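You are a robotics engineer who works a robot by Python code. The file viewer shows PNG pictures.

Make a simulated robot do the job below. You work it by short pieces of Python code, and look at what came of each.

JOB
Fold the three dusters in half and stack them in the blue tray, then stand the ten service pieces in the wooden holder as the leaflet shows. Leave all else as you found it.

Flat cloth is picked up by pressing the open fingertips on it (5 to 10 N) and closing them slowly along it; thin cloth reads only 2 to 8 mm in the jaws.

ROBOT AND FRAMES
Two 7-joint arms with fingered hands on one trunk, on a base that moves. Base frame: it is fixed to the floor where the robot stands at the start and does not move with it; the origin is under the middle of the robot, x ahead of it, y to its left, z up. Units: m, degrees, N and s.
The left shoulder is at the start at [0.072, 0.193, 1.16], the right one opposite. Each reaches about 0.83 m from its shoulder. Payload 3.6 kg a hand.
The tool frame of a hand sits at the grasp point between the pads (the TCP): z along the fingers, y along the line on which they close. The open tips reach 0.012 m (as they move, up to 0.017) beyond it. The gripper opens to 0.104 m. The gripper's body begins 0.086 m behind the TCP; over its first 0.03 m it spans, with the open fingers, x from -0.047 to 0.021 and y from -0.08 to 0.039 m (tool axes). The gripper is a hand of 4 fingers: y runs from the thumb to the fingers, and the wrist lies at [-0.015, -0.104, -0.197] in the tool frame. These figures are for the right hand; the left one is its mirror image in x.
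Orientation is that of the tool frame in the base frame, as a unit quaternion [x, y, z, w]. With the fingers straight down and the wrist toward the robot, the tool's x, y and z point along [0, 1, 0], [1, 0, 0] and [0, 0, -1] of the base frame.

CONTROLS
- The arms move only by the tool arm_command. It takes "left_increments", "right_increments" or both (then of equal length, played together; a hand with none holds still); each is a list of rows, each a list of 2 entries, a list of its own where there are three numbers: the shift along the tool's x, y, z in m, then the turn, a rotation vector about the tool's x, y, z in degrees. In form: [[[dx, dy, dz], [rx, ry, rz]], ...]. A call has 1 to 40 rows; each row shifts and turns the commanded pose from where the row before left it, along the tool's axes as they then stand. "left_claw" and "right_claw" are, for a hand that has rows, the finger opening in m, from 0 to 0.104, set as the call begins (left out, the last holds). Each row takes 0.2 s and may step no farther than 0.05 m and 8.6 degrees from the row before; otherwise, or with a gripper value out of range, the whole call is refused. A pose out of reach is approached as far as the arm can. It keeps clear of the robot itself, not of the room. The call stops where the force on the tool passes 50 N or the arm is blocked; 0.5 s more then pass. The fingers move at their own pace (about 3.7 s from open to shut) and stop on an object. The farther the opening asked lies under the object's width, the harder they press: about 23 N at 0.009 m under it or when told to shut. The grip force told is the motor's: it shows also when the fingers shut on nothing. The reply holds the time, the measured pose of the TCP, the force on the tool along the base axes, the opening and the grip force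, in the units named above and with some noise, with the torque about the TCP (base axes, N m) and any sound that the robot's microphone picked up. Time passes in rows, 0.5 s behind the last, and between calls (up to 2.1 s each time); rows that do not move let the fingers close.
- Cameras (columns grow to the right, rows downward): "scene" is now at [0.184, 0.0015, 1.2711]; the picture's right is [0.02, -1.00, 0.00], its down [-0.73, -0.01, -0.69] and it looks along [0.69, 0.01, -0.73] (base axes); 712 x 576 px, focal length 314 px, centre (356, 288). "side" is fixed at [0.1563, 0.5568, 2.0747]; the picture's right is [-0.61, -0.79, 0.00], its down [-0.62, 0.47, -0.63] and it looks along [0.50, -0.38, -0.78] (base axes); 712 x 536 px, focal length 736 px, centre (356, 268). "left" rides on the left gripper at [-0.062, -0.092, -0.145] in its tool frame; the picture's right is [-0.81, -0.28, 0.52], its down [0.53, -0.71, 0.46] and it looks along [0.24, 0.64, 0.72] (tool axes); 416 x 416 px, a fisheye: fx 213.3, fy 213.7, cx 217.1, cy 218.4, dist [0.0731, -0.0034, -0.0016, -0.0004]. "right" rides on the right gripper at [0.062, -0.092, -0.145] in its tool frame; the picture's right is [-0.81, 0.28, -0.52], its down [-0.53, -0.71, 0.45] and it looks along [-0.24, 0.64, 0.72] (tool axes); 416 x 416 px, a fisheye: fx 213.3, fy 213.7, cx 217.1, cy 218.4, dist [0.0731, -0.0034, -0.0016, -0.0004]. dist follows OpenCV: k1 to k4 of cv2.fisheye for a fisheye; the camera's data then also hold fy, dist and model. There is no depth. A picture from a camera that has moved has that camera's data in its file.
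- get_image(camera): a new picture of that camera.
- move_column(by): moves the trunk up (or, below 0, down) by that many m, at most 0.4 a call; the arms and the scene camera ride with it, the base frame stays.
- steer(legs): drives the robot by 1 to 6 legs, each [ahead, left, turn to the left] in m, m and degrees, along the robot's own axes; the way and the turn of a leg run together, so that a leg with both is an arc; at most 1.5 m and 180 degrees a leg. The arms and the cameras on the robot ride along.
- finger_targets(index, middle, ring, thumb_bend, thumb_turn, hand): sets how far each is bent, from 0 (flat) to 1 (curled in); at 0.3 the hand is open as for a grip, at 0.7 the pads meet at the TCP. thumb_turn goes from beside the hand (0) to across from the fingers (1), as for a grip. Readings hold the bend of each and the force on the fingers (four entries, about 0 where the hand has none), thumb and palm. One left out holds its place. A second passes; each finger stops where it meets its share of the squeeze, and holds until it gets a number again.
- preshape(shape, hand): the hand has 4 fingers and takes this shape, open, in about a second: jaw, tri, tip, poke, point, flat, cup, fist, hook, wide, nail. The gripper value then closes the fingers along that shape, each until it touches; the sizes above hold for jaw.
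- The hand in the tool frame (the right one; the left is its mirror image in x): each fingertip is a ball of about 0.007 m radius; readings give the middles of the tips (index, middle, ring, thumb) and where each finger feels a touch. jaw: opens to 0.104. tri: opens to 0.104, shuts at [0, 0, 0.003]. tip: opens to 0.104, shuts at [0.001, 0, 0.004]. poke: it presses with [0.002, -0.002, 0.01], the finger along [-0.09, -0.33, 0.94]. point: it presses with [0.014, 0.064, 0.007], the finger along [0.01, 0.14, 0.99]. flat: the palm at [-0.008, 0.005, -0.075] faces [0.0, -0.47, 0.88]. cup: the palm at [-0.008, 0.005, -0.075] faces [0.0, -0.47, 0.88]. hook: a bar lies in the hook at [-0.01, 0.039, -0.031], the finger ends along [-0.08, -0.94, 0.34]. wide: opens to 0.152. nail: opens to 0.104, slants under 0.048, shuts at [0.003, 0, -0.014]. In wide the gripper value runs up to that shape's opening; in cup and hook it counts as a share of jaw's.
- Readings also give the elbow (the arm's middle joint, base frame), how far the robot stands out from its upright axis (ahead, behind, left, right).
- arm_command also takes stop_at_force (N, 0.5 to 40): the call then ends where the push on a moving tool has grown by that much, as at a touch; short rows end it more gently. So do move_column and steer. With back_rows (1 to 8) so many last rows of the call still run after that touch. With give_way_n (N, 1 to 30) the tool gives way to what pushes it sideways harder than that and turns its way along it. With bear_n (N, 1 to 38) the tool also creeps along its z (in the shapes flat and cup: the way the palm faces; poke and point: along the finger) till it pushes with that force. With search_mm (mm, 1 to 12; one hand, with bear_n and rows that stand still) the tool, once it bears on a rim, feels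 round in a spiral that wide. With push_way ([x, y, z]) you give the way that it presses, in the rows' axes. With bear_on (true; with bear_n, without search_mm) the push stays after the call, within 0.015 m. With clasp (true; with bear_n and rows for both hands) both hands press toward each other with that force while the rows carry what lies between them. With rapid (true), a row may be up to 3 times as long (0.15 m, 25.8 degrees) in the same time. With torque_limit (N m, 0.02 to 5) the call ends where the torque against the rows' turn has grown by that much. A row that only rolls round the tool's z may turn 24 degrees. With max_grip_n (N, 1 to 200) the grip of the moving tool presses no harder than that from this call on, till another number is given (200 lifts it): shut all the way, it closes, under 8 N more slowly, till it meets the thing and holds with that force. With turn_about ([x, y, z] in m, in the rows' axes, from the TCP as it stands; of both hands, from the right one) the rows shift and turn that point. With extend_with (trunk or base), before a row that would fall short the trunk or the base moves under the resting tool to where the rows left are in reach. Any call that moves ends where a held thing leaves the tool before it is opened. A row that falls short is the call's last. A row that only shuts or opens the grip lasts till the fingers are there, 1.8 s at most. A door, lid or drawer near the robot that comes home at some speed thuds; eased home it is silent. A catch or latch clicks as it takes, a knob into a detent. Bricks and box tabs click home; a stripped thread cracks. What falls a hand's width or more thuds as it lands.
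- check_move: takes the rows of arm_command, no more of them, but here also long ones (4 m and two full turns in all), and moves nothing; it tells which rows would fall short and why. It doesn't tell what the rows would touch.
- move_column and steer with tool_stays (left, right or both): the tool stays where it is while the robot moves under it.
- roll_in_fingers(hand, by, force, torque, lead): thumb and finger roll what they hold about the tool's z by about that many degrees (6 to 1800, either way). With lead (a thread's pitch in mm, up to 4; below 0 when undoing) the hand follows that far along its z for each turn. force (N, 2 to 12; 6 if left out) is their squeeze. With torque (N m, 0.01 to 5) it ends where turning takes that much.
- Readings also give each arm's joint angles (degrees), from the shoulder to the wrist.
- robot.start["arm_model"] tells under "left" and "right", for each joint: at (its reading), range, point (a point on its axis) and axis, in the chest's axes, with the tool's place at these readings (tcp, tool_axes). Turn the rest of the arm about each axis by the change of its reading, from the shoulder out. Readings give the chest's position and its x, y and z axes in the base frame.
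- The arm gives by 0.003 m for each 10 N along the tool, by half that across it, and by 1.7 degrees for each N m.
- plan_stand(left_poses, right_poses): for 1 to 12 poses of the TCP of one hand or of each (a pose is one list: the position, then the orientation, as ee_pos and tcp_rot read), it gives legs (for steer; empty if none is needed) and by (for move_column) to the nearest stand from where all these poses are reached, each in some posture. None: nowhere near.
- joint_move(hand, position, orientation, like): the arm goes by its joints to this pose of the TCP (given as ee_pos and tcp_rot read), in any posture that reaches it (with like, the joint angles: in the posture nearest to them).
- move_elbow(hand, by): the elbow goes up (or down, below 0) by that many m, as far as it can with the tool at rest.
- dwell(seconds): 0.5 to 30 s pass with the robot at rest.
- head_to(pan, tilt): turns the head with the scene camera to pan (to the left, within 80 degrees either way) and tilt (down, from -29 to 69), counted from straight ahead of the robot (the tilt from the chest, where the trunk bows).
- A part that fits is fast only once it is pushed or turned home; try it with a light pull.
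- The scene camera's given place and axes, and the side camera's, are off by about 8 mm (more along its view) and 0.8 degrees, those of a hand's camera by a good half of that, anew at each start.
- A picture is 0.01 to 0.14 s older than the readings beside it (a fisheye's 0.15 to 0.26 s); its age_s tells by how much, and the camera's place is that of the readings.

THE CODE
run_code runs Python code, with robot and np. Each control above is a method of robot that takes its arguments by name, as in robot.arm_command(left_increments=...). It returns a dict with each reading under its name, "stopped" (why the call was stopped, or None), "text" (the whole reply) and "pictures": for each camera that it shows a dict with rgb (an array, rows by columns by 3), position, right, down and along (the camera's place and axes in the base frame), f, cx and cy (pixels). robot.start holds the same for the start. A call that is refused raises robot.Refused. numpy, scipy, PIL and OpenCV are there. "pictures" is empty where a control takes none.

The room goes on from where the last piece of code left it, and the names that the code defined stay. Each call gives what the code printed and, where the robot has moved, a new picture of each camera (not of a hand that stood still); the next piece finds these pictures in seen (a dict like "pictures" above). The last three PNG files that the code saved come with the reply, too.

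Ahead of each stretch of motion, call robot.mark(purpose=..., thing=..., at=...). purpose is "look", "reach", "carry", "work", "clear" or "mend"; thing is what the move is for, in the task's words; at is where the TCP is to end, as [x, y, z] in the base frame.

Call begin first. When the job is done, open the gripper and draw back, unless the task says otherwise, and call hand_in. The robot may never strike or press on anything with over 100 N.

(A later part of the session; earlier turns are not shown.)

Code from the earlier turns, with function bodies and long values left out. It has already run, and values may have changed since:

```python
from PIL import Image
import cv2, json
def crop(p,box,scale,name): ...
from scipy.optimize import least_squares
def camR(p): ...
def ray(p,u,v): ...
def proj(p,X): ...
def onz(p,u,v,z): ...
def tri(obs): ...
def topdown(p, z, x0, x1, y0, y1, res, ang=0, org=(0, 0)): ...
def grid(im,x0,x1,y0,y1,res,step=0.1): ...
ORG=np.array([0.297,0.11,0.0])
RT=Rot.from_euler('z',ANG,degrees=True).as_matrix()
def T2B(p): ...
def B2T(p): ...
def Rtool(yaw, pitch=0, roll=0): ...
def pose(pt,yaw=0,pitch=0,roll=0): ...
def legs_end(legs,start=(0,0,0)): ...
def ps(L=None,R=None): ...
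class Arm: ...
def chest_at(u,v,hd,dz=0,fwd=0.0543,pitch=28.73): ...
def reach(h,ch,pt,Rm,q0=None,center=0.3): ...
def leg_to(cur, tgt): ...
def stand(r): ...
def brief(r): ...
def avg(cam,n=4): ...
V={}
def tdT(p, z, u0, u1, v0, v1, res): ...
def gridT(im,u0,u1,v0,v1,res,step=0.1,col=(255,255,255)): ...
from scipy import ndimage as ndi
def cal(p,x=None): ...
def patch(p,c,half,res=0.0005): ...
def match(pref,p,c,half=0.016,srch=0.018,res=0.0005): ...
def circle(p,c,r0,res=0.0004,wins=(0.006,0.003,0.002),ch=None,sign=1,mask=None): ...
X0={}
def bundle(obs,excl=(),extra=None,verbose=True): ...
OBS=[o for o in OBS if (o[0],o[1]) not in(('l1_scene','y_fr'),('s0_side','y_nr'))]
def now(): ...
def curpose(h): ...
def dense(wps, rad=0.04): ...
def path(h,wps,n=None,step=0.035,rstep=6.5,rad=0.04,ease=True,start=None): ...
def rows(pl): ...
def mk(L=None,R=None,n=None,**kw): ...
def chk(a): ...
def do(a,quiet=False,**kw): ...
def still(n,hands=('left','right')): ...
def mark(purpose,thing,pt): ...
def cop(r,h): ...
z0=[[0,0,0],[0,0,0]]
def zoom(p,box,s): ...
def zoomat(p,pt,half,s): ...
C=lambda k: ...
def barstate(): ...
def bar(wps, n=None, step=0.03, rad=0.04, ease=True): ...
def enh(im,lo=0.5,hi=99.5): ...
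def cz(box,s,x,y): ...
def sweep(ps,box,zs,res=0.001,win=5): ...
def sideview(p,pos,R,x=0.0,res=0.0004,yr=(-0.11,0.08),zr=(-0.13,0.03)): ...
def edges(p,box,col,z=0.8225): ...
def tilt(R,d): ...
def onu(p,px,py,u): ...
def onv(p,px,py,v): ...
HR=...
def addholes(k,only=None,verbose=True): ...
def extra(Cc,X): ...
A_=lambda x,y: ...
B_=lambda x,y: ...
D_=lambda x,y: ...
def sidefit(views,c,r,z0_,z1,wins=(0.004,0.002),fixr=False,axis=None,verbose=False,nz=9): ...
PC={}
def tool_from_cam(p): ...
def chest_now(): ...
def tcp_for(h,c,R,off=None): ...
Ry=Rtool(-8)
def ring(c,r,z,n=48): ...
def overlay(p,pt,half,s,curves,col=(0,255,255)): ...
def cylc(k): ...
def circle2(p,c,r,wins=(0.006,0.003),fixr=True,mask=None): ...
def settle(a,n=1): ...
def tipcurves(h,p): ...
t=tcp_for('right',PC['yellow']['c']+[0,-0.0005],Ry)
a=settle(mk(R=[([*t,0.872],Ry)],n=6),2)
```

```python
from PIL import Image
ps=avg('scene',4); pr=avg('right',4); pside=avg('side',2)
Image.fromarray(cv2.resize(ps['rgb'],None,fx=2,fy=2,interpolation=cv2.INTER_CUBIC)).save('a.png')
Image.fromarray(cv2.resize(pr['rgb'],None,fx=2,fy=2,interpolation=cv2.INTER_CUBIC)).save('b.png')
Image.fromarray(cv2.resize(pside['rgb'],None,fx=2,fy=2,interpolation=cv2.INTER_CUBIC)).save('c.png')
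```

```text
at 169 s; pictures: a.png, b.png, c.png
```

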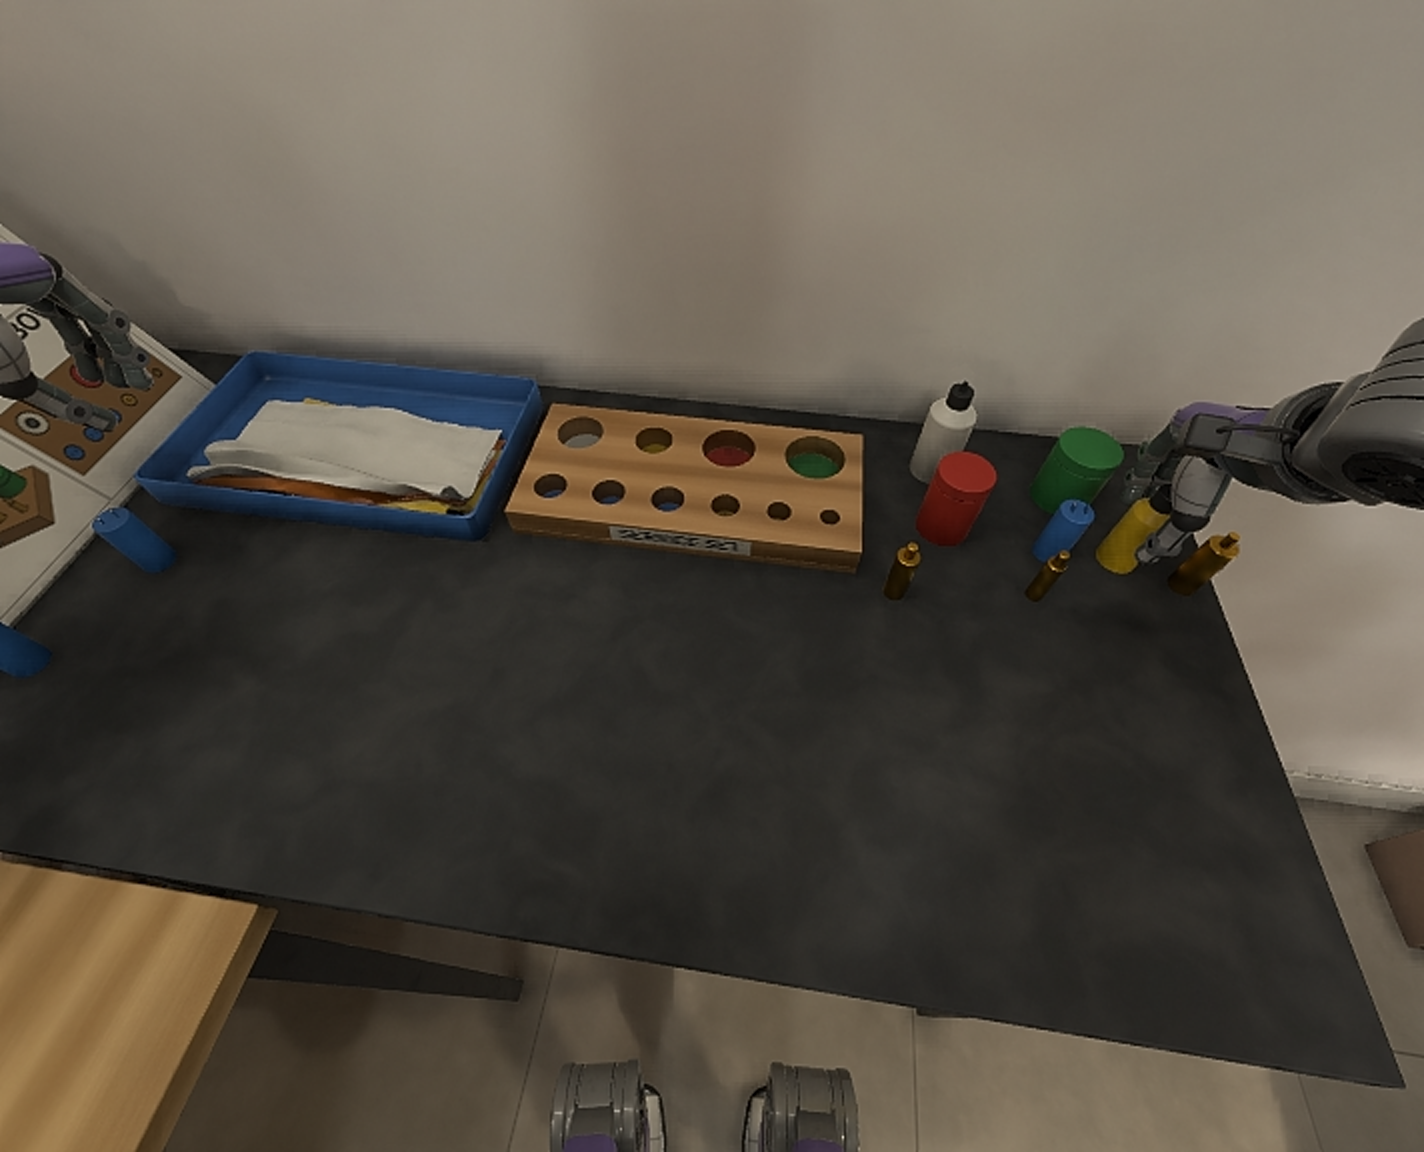

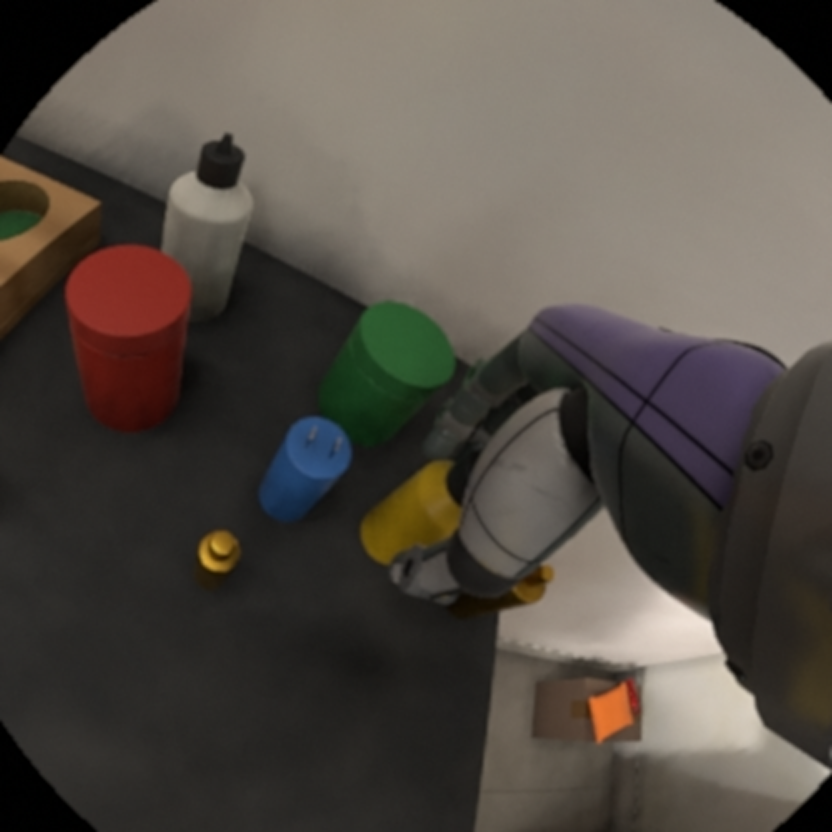

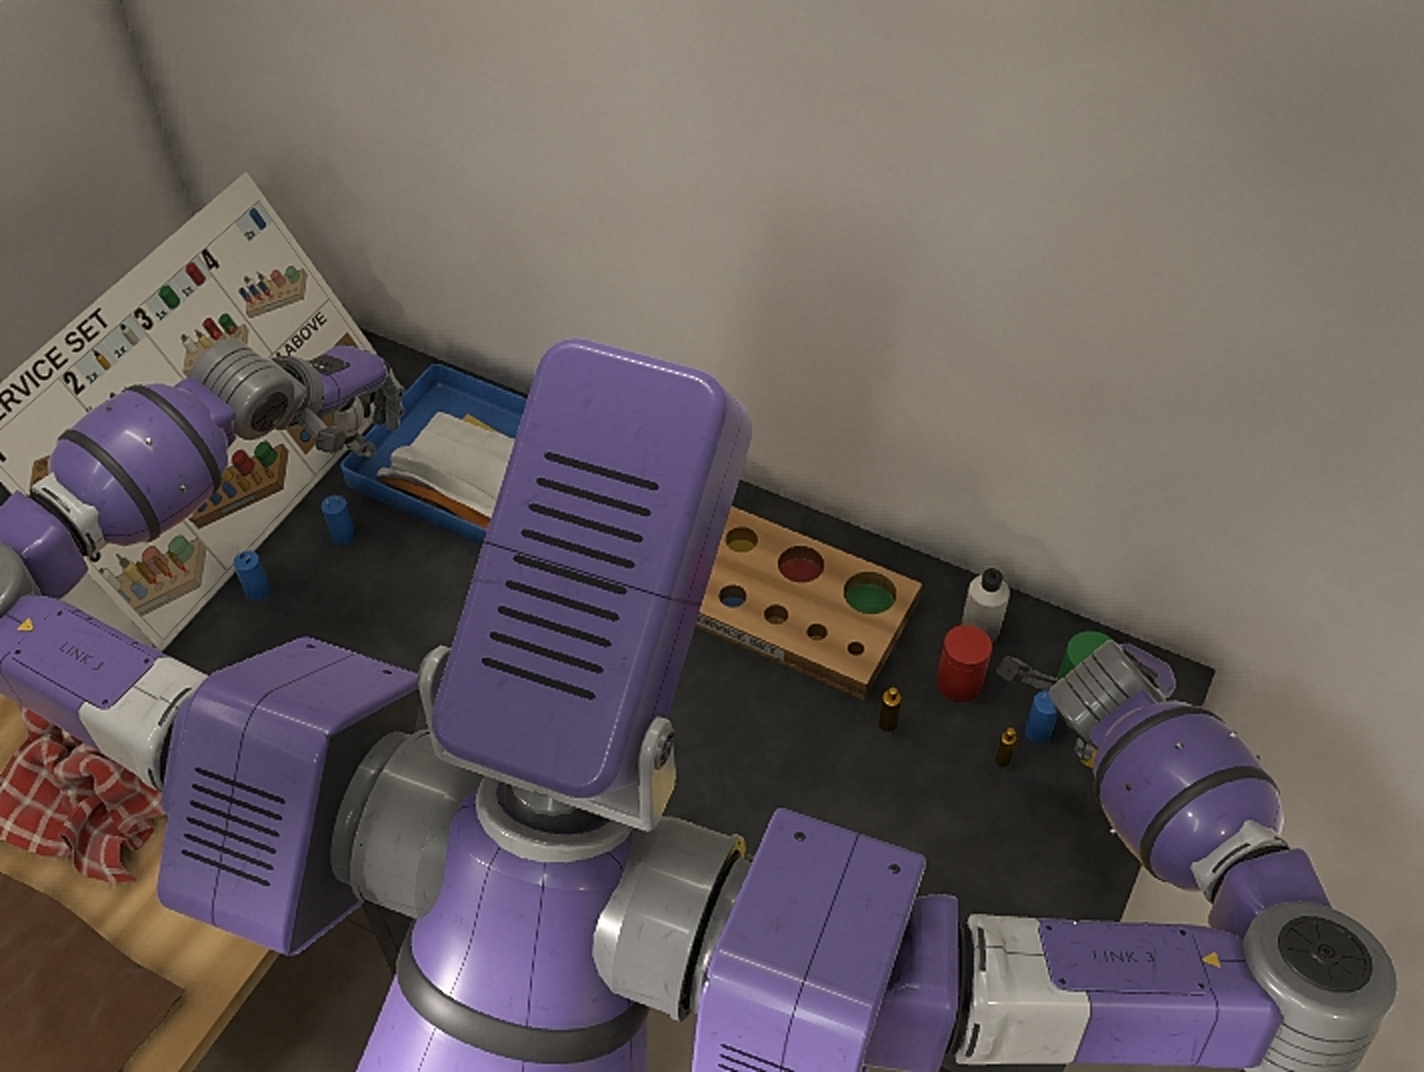

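```python
mark('reach','yellow bottle',curpose('right')[0])
r=do(still(5,('right',)),right_claw=0.024,max_grip_n=12)
def fing(h): r=now(); print(h,'bend',r[h+'_bend'],'ff',r[h+'_finger forces'],'tips',r[h+'_fingertips'],'mean',r.get(h+'_mean force'),'M',r[h+'_moment'])
fing('right')
ps=cal(avg('scene',4)); pr=cal(avg('right',4))
d=PC['yellow']
print(sidefit([ps,pr],d['c'],d['r'],0.825,0.85,fixr=True))
ims=[overlay(p,[*d['c'],0.86],50,7,cylc('yellow')+tipcurves('right',p)) for p in (ps,pr)]
Image.fromarray(np.hstack(ims)).save('a.png')
```

```text
left T [ 0.8466 -0.2594  0.9652] F [-0.3, 0.2, -0.1] w 0.0223 gf 0.0 q [ 78  87 -50 104  76 -45  16] elb [0.87 0.16 1.15]
right T [ 0.0841 -0.3497  0.8717] F [-0.4, 0.5, -0.2] w 0.0258 gf 2.9 q [108  76 -95 116  46 -60  70] elb [-0.11 -0.04  1.14]
stand (np.float64(0.3527), np.float64(0.2008), np.float64(8.2)) chest [0.568, 0.3891, 1.1676] t 171.2 stopped None
>> left_mean force: [-0.27, 0.24, 0.02]
>> right_mean force: [-0.41, 0.43, -0.09]
>> right_touch: [[0.0025, 0.0141, 0.0039], [-0.0074, 0.015, 0.0038], -, [0.0002, -0.016, 0.0038]]
>> right joints allow a turn about the tool's z of: [120.0, -200.0]
right bend [0.61, 0.6, 0.66, 0.59, 1.0] ff [2.1, 1.6, 0.1, 0.0, 3.3, 0.1] tips [[0.0054, 0.0189, 0.0046], [-0.011, 0.019, 0.0045], [-0.0285, 0.013, 0.0002], [-0.0001, -0.022, 0.0023]] mean [-0.41, 0.43, -0.09] M [-0.07, -0.05, 0.01]
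(array([ 0.0795, -0.3511]), 0.016, 0.00022702599735061058, 36)
at 171 s; pictures: scene, right, side, a.png
```

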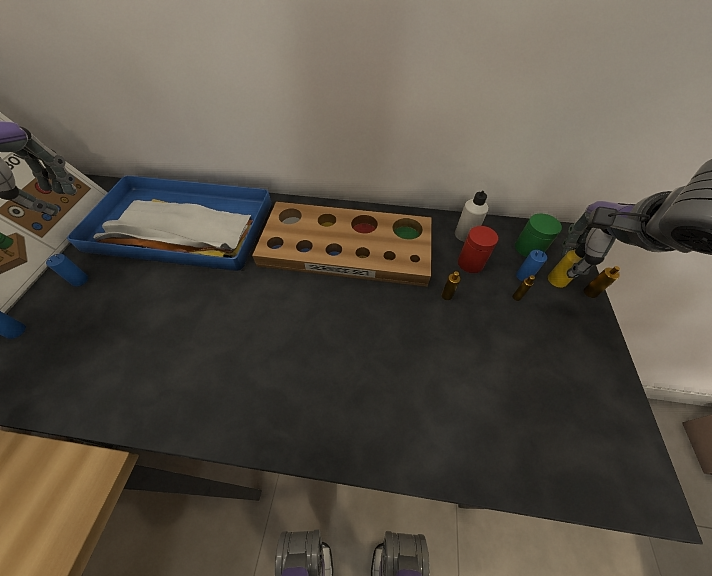

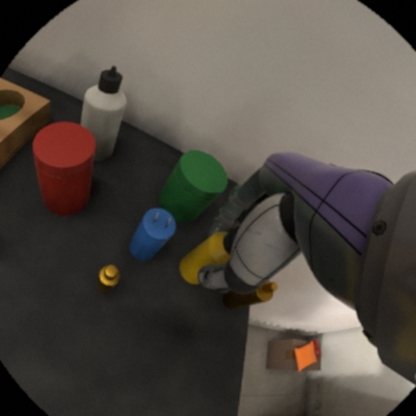

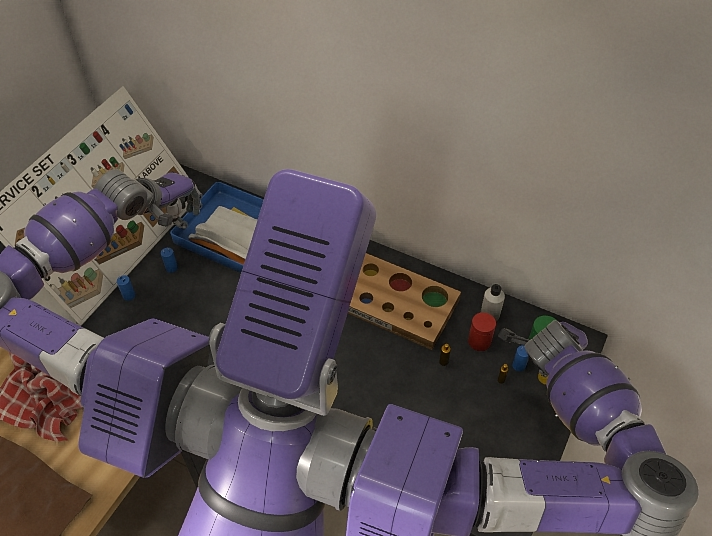

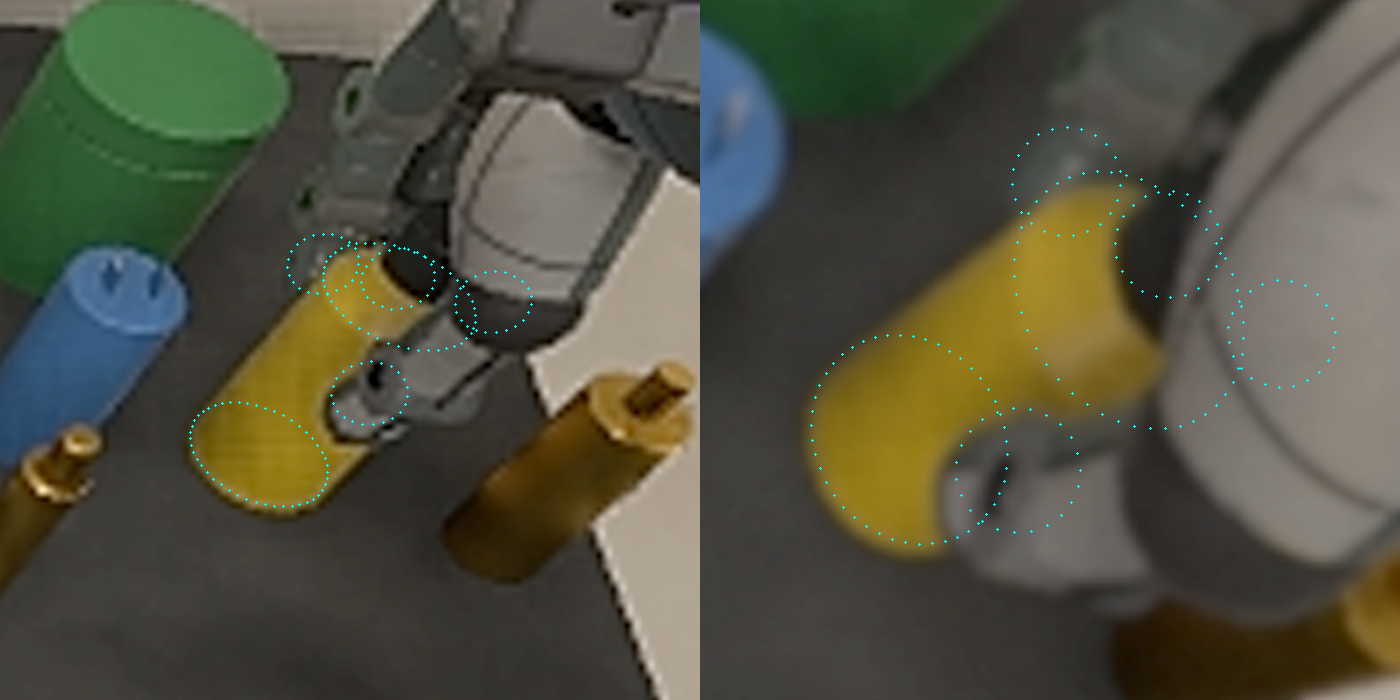

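```python
def touch(h,r=None):
    r=now() if r is None else r
    for l in r['text'].split('\n'):
        if l.startswith(h+'_touch'):
            return eval(l.split(':',1)[1].replace(', -,',', None,').replace('[-,','[None,').replace(', -,',', None,').replace(', -]',', None]'))
def inhand(h,rad,r=None):
    r=now() if r is None else r
    t=touch(h,r); tips=np.array(r[h+'_fingertips']); idx=[i for i in range(4) if t[i] is not None]
    P=np.array([t[i] for i in idx])
    s=least_squares(lambda x:np.hypot(P[:,0]-x[0],P[:,1]-x[1])-x[2],[0,0,rad])
    Q=tips[idx]
    s2=least_squares(lambda x:np.hypot(Q[:,0]-x[0],Q[:,1]-x[1])-x[2],[0,0,rad+0.007])
    return s.x.round(4),s2.x.round(4)
print(touch('right'),inhand('right',0.016))
p0,R_=curpose('right'); Rp=Rtool(15)
off=np.array([-0.0025,-0.0005,0])
t=tcp_for('right',X0['hY'],Rp,off); print(t)
a=mk(R=[([p0[0],p0[1],0.965],R_),([t[0]-0.01,t[1]+0.002,0.965],Rp),([*t,0.909],Rp)],step=0.04)
a['right_increments']=[z0]+a['right_increments']; settle(a,2)
print(len(a['right_increments'])); c=chk(a); print(c['text'][:300])
```

```text
[[0.0025, 0.0141, 0.0039], [-0.0074, 0.015, 0.0038], None, [0.0002, -0.016, 0.0038]] (array([-0.0038, -0.0006,  0.016 ]), array([-0.0029, -0.0008,  0.0214]))
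[ 0.4995 -0.3966]
19
check: every row is in reach
right fingertips at the last pose, as now bent (base frame): [[0.93, -0.066, 0.905], [0.917, -0.077, 0.905], [0.899, -0.083, 0.909], [0.9, -0.038, 0.906]]
every row is in reach
right fingertips at the last pose, as now bent (base frame): [[0.93, -0.066, 0.905], [0.917, -0.077, 0.905], [0.899, -0.083, 0.909], [0.9, -0.038, 0.906]]
at 171 s; pictures: scene, side
```

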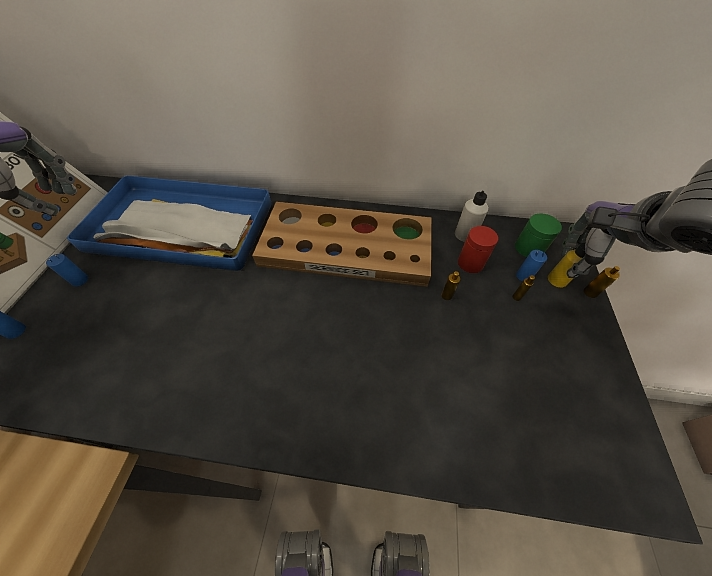

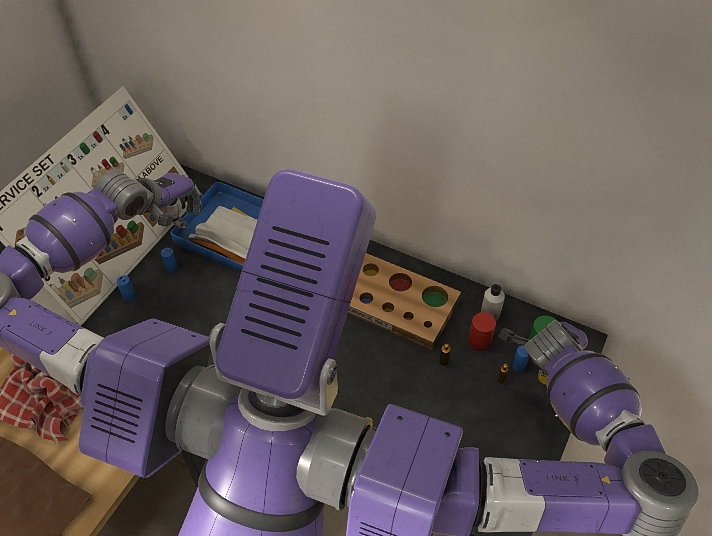

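```python
off=np.array([-0.0033,-0.0003,0])
t=tcp_for('right',X0['hY'],Rp,off)
a=mk(R=[([p0[0],p0[1],0.965],R_),([t[0]-0.01,t[1]+0.002,0.965],Rp),([*t,0.908],Rp)],step=0.04)
a['right_increments']=[z0]+a['right_increments']; settle(a,2)
mark('carry','yellow bottle',[*t,0.88])
r=do(a,right_claw=0.021); fing('right'); print(inhand('right',0.016))
ps=cal(avg('scene',4)); pr=cal(avg('right',4))
def held(h,off,L,rad):
    pos,R=curpose(h); c=pos+RT.T@R@np.array([off[0],off[1],L]); return c
c=held('right',off,0.0517,0.016); print(c)
cv_=[ring(c,0.016,c[2]),ring(X0['hY'],HR['hY'],0.849)]
ims=[overlay(p,[*c[:2],0.865],h_,350/h_,cv_) for p,h_ in ((ps,30),(pr,50))]
Image.fromarray(np.hstack(ims)).save('a.png')
```

```text
left T [ 0.8466 -0.2594  0.9651] F [-0.2, 0.1, -0.1] w 0.0223 gf 0.0 q [ 78  87 -50 104  76 -45  16] elb [0.87 0.16 1.15]
right T [ 0.5002 -0.3971  0.9077] F [-0.4, 0.5, -0.7] w 0.0229 gf 3.8 q [114  11 -92  80  51 -70  70] elb [ 0.19 -0.21  1.13]
stand (np.float64(0.3527), np.float64(0.2008), np.float64(8.2)) chest [0.5679, 0.3892, 1.1684] t 175.4 stopped None
>> left_mean force: [-0.26, 0.11, -0.14]
>> right_mean force: [-0.28, 0.42, -0.79]
>> right_touch: [[0.0027, 0.0137, 0.004], [-0.0087, 0.0154, 0.0037], -, [-0.0005, -0.0172, 0.003]]
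>> right joints allow a turn about the tool's z of: [70.0, -90.0]
right bend [0.61, 0.61, 0.67, 0.59, 1.0] ff [3.1, 2.2, 0.0, 0.1, 4.5, 0.1] tips [[0.0065, 0.0184, 0.0038], [-0.011, 0.019, 0.0045], [-0.0275, 0.0122, -0.0005], [-0.0001, -0.022, 0.0023]] mean [-0.28, 0.42, -0.79] M [-0.07, -0.07, 0.0]
(array([-0.0053, -0.0011,  0.0168]), array([-0.0029, -0.0008,  0.0214]))
[ 0.4971 -0.3975  0.856 ]
at 175 s; pictures: scene, right, side, a.png
```

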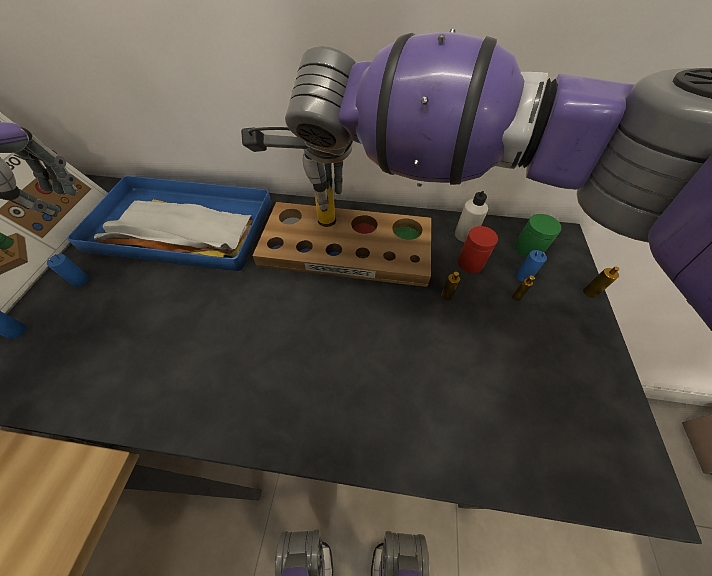

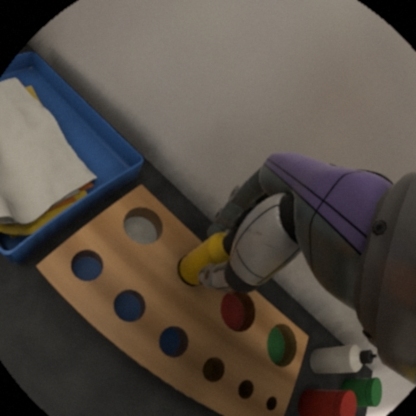

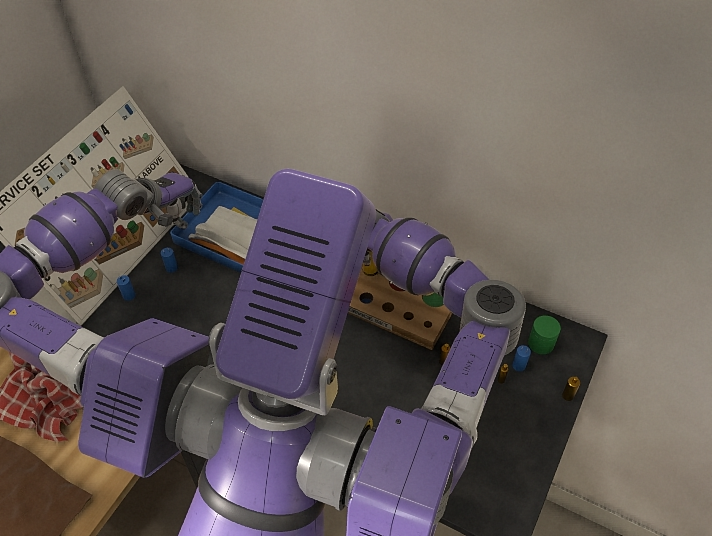

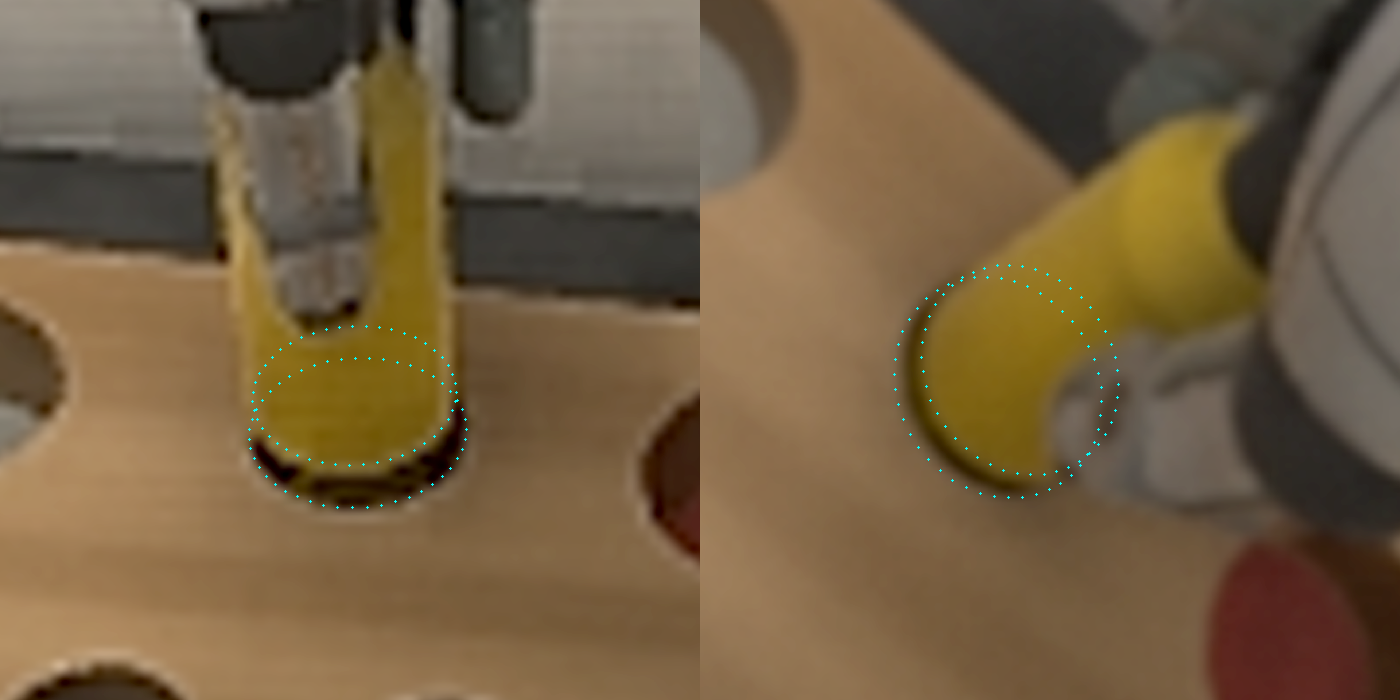

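```python
ZH=0.8487
FILLED=set()
def refine(p,skip=(),verbose=True):
    # correct a camera by the visible hole rims
    obs=[]
    for k in HR:
        if k in skip or k in FILLED: continue
        c0=np.array([*X0[k][:2],ZH]); uv=proj(p,ring(c0,HR[k],ZH)); H_,W_=p['rgb'].shape[:2]
        if (uv<3).any() or (uv[:,0]>W_-4).any() or (uv[:,1]>H_-4).any(): continue
        c,r_,e=circle(p,c0,HR[k],wins=(0.004,0.002))
        ok=e<0.00035 and abs(r_-HR[k])<0.001 and np.linalg.norm(c-c0)<0.004
        if verbose: print('  ',p['cam'],k,((c-c0)[:2]*1000).round(1),round((r_-HR[k])*1000,1),round(e*1000,2),ok)
        if ok: obs.append((T2B(c0),proj(p,T2B(c))))
    if not obs: return p
    def res(x):
        q=cal(p,x); return np.r_[np.concatenate([(proj(q,X)-uv)/0.2 for X,uv in obs]),x[:3]/0.002,x[3:]/0.004]
    s=least_squares(res,np.zeros(6),x_scale=0.001,loss='soft_l1')
    if verbose: print('  corr',s.x.round(4),'rms px',np.sqrt(np.mean(s.fun[:-6]**2))*0.2)
    return cal(p,s.x)
def botfit(views,c,rad,wins=(0.003,0.0015),zprior=0.003,arc=100,up=0.012):
    # fit bottom centre (u,v,z) of an upright cylinder from bottom arc and lower side edges
    c=np.array(c,float); c00=c.copy()
    for w in wins:
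        obs=[]
        for p in views:
            f=np.sqrt(p['rgb'].astype(np.float32)+2)
            def pts(c,p=p):
                o=B2T(p['position']); d=o[:2]-c[:2]; D=np.linalg.norm(d); a0=np.arctan2(d[1],d[0]); be=np.arccos(min(rad/D,0.99))
                an=list(a0+np.linspace(-be,be,21)); zs=[0]*21
                for sg in(-1,1):
                    for z in np.linspace(0.003,up,5): an.append(a0+sg*be); zs.append(z)
                an=np.array(an); zs=np.array(zs); N=np.stack([np.cos(an),np.sin(an),0*an],1)
                X=c+rad*N+np.c_[0*zs,0*zs,zs]; Tn=np.stack([-np.sin(an),np.cos(an),0*an],1); Tn[21:]=[0,0,1]
                P=lambda X:proj(p,ORG+X@RT.T)
                uv=P(X); t=P(X+1e-4*Tn)-uv; t/=np.linalg.norm(t,axis=1,keepdims=True); n=np.c_[t[:,1],-t[:,0]]
                return uv,n
            uv,n=pts(c); mpp=np.linalg.norm(B2T(p['position'])-c)/p['f']; W=max(w/mpp,1.2); s=np.arange(-W-1,W+1,0.05)
            G=(uv[:,None,:]+s[None,:,None]*n[:,None,:]).astype(np.float32)
            I=cv2.remap(f,G[...,0],G[...,1],cv2.INTER_CUBIC); Gm=np.linalg.norm(ndi.gaussian_filter1d(I,6,axis=1,order=1,mode='nearest'),axis=2)
            Gm=Gm*np.exp(-0.5*(s/W)**2)
            k=Gm.argmax(1); ok=np.abs(s[k])<W; wt=np.minimum(1,Gm.max(1)/0.04)*ok
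            obs.append((pts,uv+s[k][:,None]*n,n,wt))
        def res(x):
            return np.r_[np.concatenate([((pts(x)[0]-e)*n).sum(1)*wt/0.25 for pts,e,n,wt in obs]),(x[2]-c00[2])/zprior*2,(x[:2]-c00[:2])/0.003*2]
        s_=least_squares(res,c,x_scale=0.001,loss='cauchy'); c=s_.x
    return c,float(np.median(np.abs(s_.fun))*0.25),obs
qs=refine(ps,skip=('hY',)); qr=refine(pr,skip=('hY',))
cb,e,obs=botfit([qs,qr],c,0.016); print(cb,e,'vs hole',((cb-X0['hY'])*1000).round(1))
def show(views,c,rad,hole,obs=None,fn='a.png',hs=(30,50)):
    ims=[]
    for i,(p,h_) in enumerate(zip(views,hs)):
        pt=[*c[:2],c[2]+0.008]
        im=overlay(p,pt,h_,350/h_,[ring(c,rad,c[2])]+([ring(X0[hole],HR[hole],ZH)] if hole else []))
        if obs:
            u,v=proj(p,T2B(pt))
            for (x,y),w in zip((obs[i][1]-[u-h_,v-h_])*350/h_,obs[i][3]):
                if w>0: cv2.circle(im,(int(x),int(y)),2,(255,0,255),-1)
        ims.append(im)
    Image.fromarray(np.hstack(ims)).save(fn)
show([qs,qr],cb,0.016,'hY',obs)
```

```text
scene hW [-0.3 -0.2] -0.1 0.2 True
   scene hR [-0.  -0.1] 0.0 0.19 True
   scene hG [ 0.1 -0.2] 0.0 0.17 True
   scene hB1 [-0.1 -0.1] 0.0 0.19 True
   scene hB2 [-0.1 -0.1] 0.0 0.19 True
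   scene hB3 [-0. -0.] -0.0 0.19 True
   scene hL [ 0.  -0.2] -0.0 0.18 True
   scene hM [ 0.1 -0.2] 0.2 0.21 True
   scene hS [ 0.  -0.1] 0.1 0.18 True
  corr [ 0.0001  0.0001 -0.0005 -0.0002 -0.0003  0.    ] rms px 0.0344995080750099
   right hW [-0.6 -1.6] -0.1 0.16 True
   right hR [-0.4 -0.7] -0.3 0.16 True
   right hG [-0.  -0.5] -0.4 0.14 True
   right hB1 [-0.3 -1.8] 0.0 0.02 True
   right hB2 [-0.4 -1.5] -0.0 0.02 True
   right hB3 [-0.3 -1.1] -0.1 0.03 True
   right hL [-0.2 -0.9] -0.1 0.02 True
   right hM [-0.2 -0.7] -0.2 0.03 True
   right hS [ 0.  -0.3] -0.4 0.16 True
  corr [-0.0012  0.0006 -0.0012  0.0025 -0.0002 -0.0048] rms px 0.07983956305200951
[ 0.4972 -0.3955  0.8554] 0.1038307725659012 vs hole [0.3 1.2 6.7]
at 175 s; pictures: a.png
```

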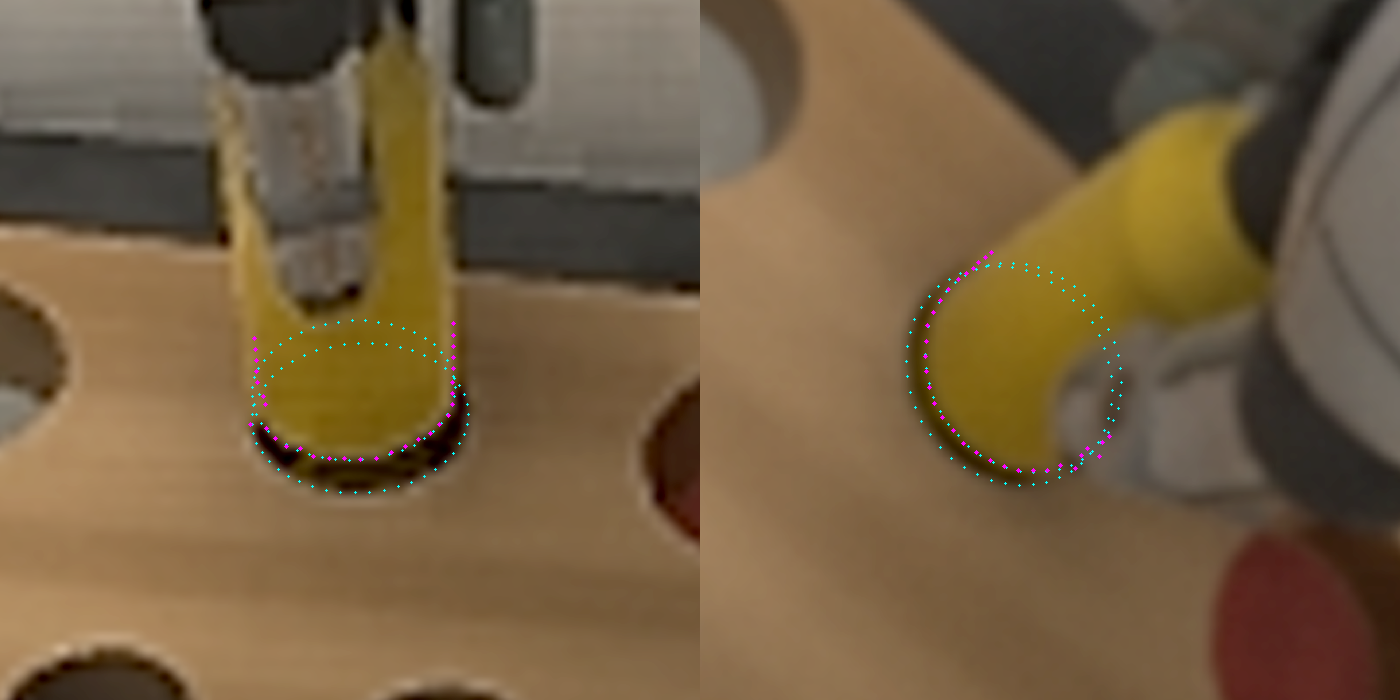

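```python
def insert(h,d,depth,F=3.0,gap=0.006):
    p0,R_=curpose(h); e=np.array([p0[0]+d[0],p0[1]+d[1]])
    poses=[(p0,R_),(np.array([*e,p0[2]-0.002]),R_)]
    n=int(np.ceil((depth-0.002)/0.005))
    for z in np.linspace(p0[2]-0.002,p0[2]-depth,n+1)[1:]: poses.append((np.array([*e,z]),R_))
    r=do({h+'_increments':rows(poses)},stop_at_force=F); fing(h)
    print('went down',round(p0[2]-curpose(h)[0][2],4)); return r
r=insert('right',(-0.0003,-0.001),0.034)
```

```text
left T [ 0.8465 -0.2593  0.9652] F [-0.2, 0.2, -0.1] w 0.0223 gf 0.1 q [ 78  87 -50 104  76 -45  16] elb [0.87 0.16 1.15]
right T [ 0.5003 -0.3981  0.8795] F [-0.2, 0.3, 0.2] w 0.0238 gf 6.0 q [110  10 -93  78  48 -68  71] elb [ 0.19 -0.21  1.11]
stand (np.float64(0.3527), np.float64(0.2008), np.float64(8.2)) chest [0.5678, 0.3894, 1.1684] t 177.7 stopped stopped in row 8 (right hand): the force on the tool changed by as much as was asked; the commanded pose now lies on the row's line, as far along as the tool got
>> right_touch: [[0.0033, 0.0126, 0.0046], [-0.0096, 0.0128, 0.0046], -, [-0.0007, -0.0153, 0.0021]]
>> right joints allow a turn about the tool's z of: [70.0, -90.0]
>> stopped in row 8 (right hand): the force on the tool changed by as much as was asked; the commanded pose now lies on the row's line, as far along as the tool got
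right bend [0.61, 0.61, 0.67, 0.58, 1.0] ff [3.0, 2.7, 0.1, 0.1, 5.6, 0.0] tips [[0.0065, 0.0184, 0.0038], [-0.0119, 0.0177, 0.0039], [-0.0275, 0.0122, -0.0005], [-0.0001, -0.022, 0.0023]] mean None M [-0.06, -0.05, 0.0]
went down 0.0282
at 178 s; pictures: scene, right, side
```

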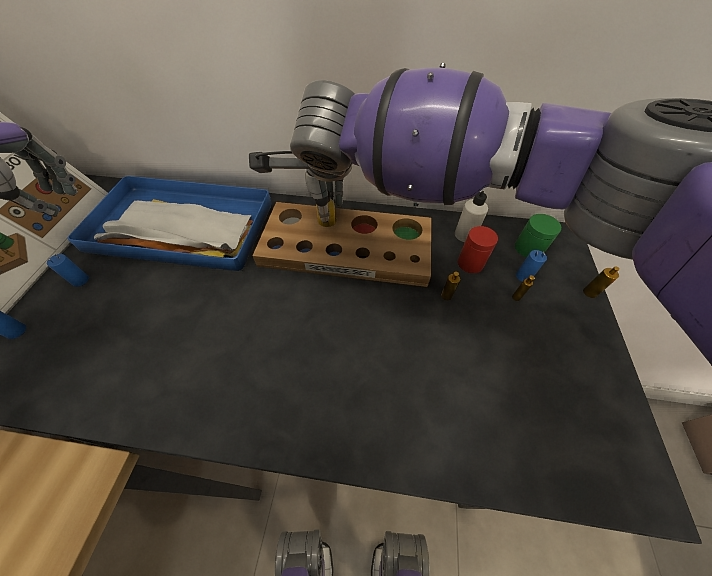

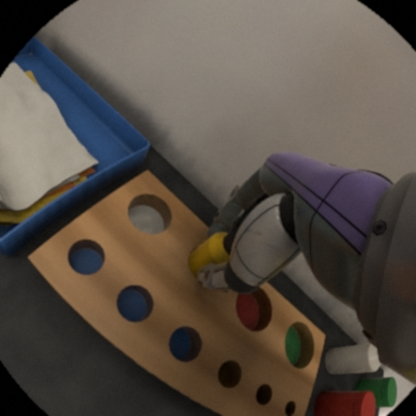

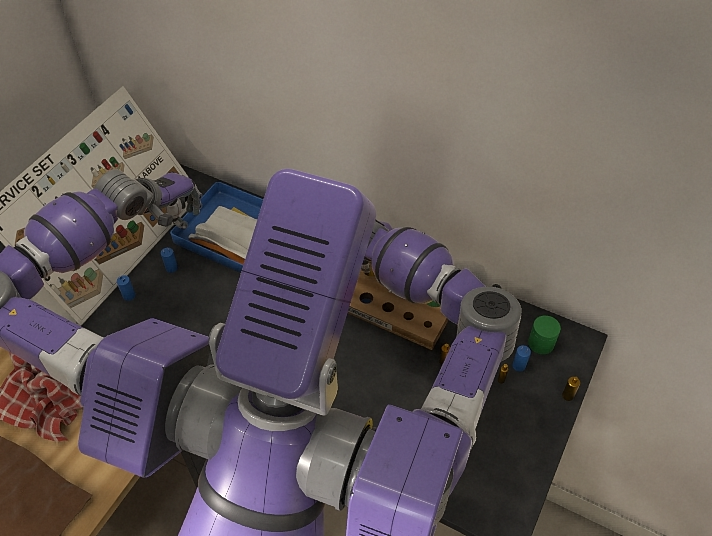

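```python
FILLED.add('hY')
OFF=np.array([-0.003,-0.0005,0])
p0,R_=curpose('right')
for yaw in(-30,45):
    Rg=Rtool(yaw); t=tcp_for('right',PC['white']['c'],Rg,OFF)
    a=mk(R=[([p0[0],p0[1],0.968],R_),([t[0],t[1],0.968],Rg),([*t,0.883],Rg)],step=0.04)
    c=chk(a); print(yaw,len(a['right_increments']),c['text'][:200])
```

```text
check: every row is in reach
right fingertips at the last pose, as now bent (base frame): [[0.691, -0.212, 0.88], [0.673, -0.21, 0.88], [0.658, -0.203, 0.884], [0.69, -0.172, 0.881]]
-30 14 every row is in reach
right fingertips at the last pose, as now bent (base frame): [[0.691, -0.212, 0.88], [0.673, -0.21, 0.88], [0.658, -0.203, 0.884], [0.69, -0.172, 0.881]]
check: every row is in reach
right fingertips at the last pose, as now bent (base frame): [[0.705, -0.191, 0.88], [0.698, -0.208, 0.88], [0.687, -0.221, 0.884], [0.665, -0.182, 0.881]]
45 13 every row is in reach
right fingertips at the last pose, as now bent (base frame): [[0.705, -0.191, 0.88], [0.698, -0.208, 0.88], [0.687, -0.221, 0.884], [0.665, -0.182, 0.881]]
at 178 s; pictures: scene, side
```

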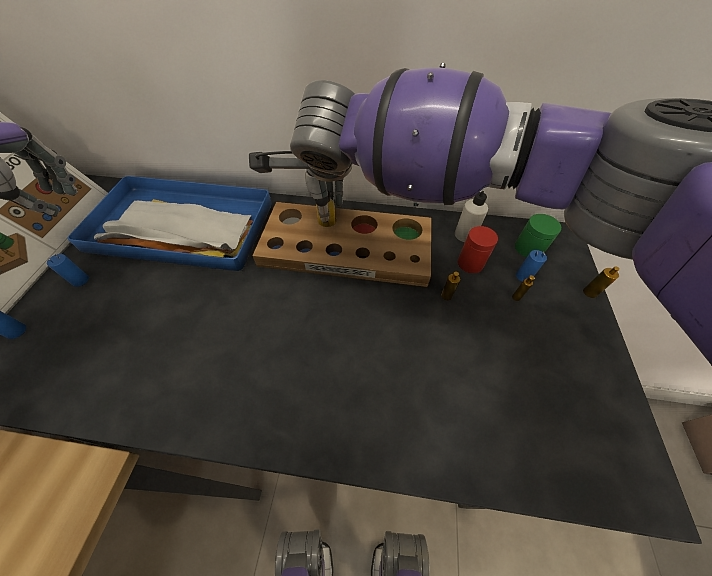

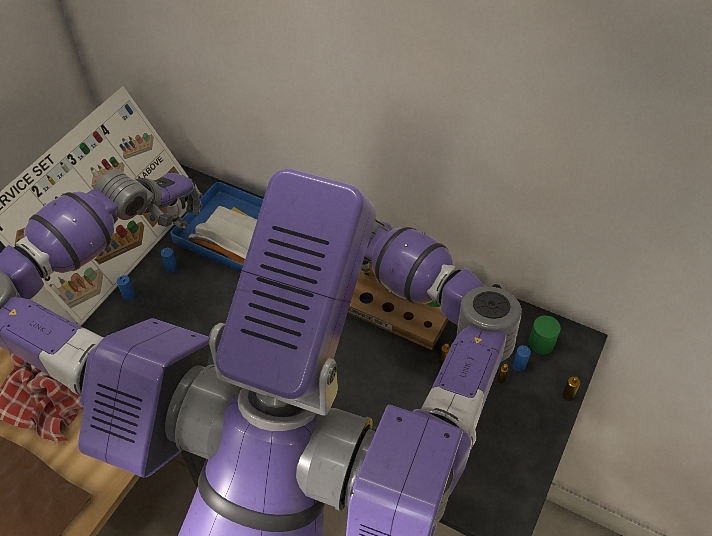

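```python
q0=now()['right_joint angles']; ch=chest_now()
print([j['range'] for j in robot.start['arm_model']['right']['joints']] if 'joints' in robot.start['arm_model']['right'] else robot.start['arm_model']['right'].keys())
for yaw in(-35,-28,0,45):
    q,e1,e2,el=reach('right',ch,[*PC['white']['c'],0.883],Rtool(yaw),q0=q0); print(yaw,np.round(q),round(e1,4),round(e2,2),el.round(2))
for yaw in(0,10,20,30):
    q,e1,e2,el=reach('right',ch,[*X0['hW'][:2],0.89],Rtool(yaw),q0=q0); print('hW',yaw,np.round(q),round(e1,4),round(e2,2),el.round(2))
```

```text
dict_keys(['at', 'range', 'point', 'axis', 'slides', 'tcp', 'tool_axes'])
-35 [112.  38. -95.  91.  48. -88. 101.] 0.0 0.0 [ 0.04 -0.18  1.13]
-28 [110.  40. -92.  94.  46. -85.  94.] 0.0 0.0 [ 0.03 -0.17  1.12]
0 [104.  48. -83.  97.  46. -68.  65.] 0.0 0.0 [-0.01 -0.15  1.1 ]
45 [103.  51. -80.  86.  82. -49.  -3.] 0.0 0.0 [-0.02 -0.14  1.1 ]
hW 0 [109.  -7. -89.  58.  44. -78.  79.] 0.0 0.0 [ 0.28 -0.18  1.11]
hW 10 [108.  -4. -87.  62.  44. -73.  70.] 0.0 0.0 [ 0.26 -0.19  1.1 ]
hW 20 [107.  -1. -86.  65.  46. -68.  60.] 0.0 0.0 [ 0.25 -0.19  1.1 ]
hW 30 [107.   1. -84.  66.  50. -63.  49.] 0.0 0.0 [ 0.24 -0.2   1.1 ]
at 178 s; pictures: none, as the robot has not moved
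```

```python
print(robot.start['arm_model']['right']['range'])
def release(h,name,claw,z,nstill=2):
    p0,R_=curpose(h); mark('clear',name,[p0[0],p0[1],z])
    a=mk(**{h[0].upper():[([p0[0],p0[1],z],R_)]},step=0.03); k=h+'_increments'; a[k]=[z0]*nstill+a[k]
    return do(a,quiet=True,**{h+'_claw':claw})
r=release('right','yellow bottle',0.052,0.945,3); print(r['stopped'],curpose('right')[0],r['right_grip_width'])
if r['stopped'] is None:
    p0,R_=curpose('right'); Rg=Rtool(-28); t=tcp_for('right',PC['white']['c'],Rg,OFF)
    a=mk(R=[([p0[0]-0.02,p0[1],0.968],R_),([t[0],t[1],0.968],Rg),([*t,0.925],Rg)],step=0.04,rad=0.03); settle(a,1)
    mark('reach','white bottle',[*t,0.883]); r=do(a)
    ps=cal(avg('scene',4)); pr=cal(avg('right',4)); d=PC['white']
    ims=[overlay(p,[*d['c'],0.88],50,7,cylc('white')+tipcurves('right',p)) for p in (ps,pr)]
    Image.fromarray(np.hstack(ims)).save('a.png')
```

```text
[[-66.0, 170.0], [-23.0, 147.0], [-147.0, 147.0], [2.0, 144.0], [-164.0, 164.0], [-115.0, 115.0], [-172.0, 172.0]]
None [ 0.5003 -0.3979  0.9449] 0.0508
left T [ 0.8466 -0.2593  0.9653] F [-0.1, 0.3, -0.1] w 0.0223 gf 0.0 q [ 78  87 -50 104  76 -45  17] elb [0.87 0.16 1.15]
right T [ 0.2367 -0.4343  0.9255] F [-0.3, 0.4, 0.1] w 0.0508 gf 0.1 q [114  40 -90  94  49 -88  92] elb [ 0.03 -0.18  1.14]
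stand (np.float64(0.3527), np.float64(0.2008), np.float64(8.2)) chest [0.5678, 0.3894, 1.1689] t 183.6 stopped None
>> right joints allow a turn about the tool's z of: [90.0, -140.0]
at 184 s; pictures: scene, right, side, a.png
```

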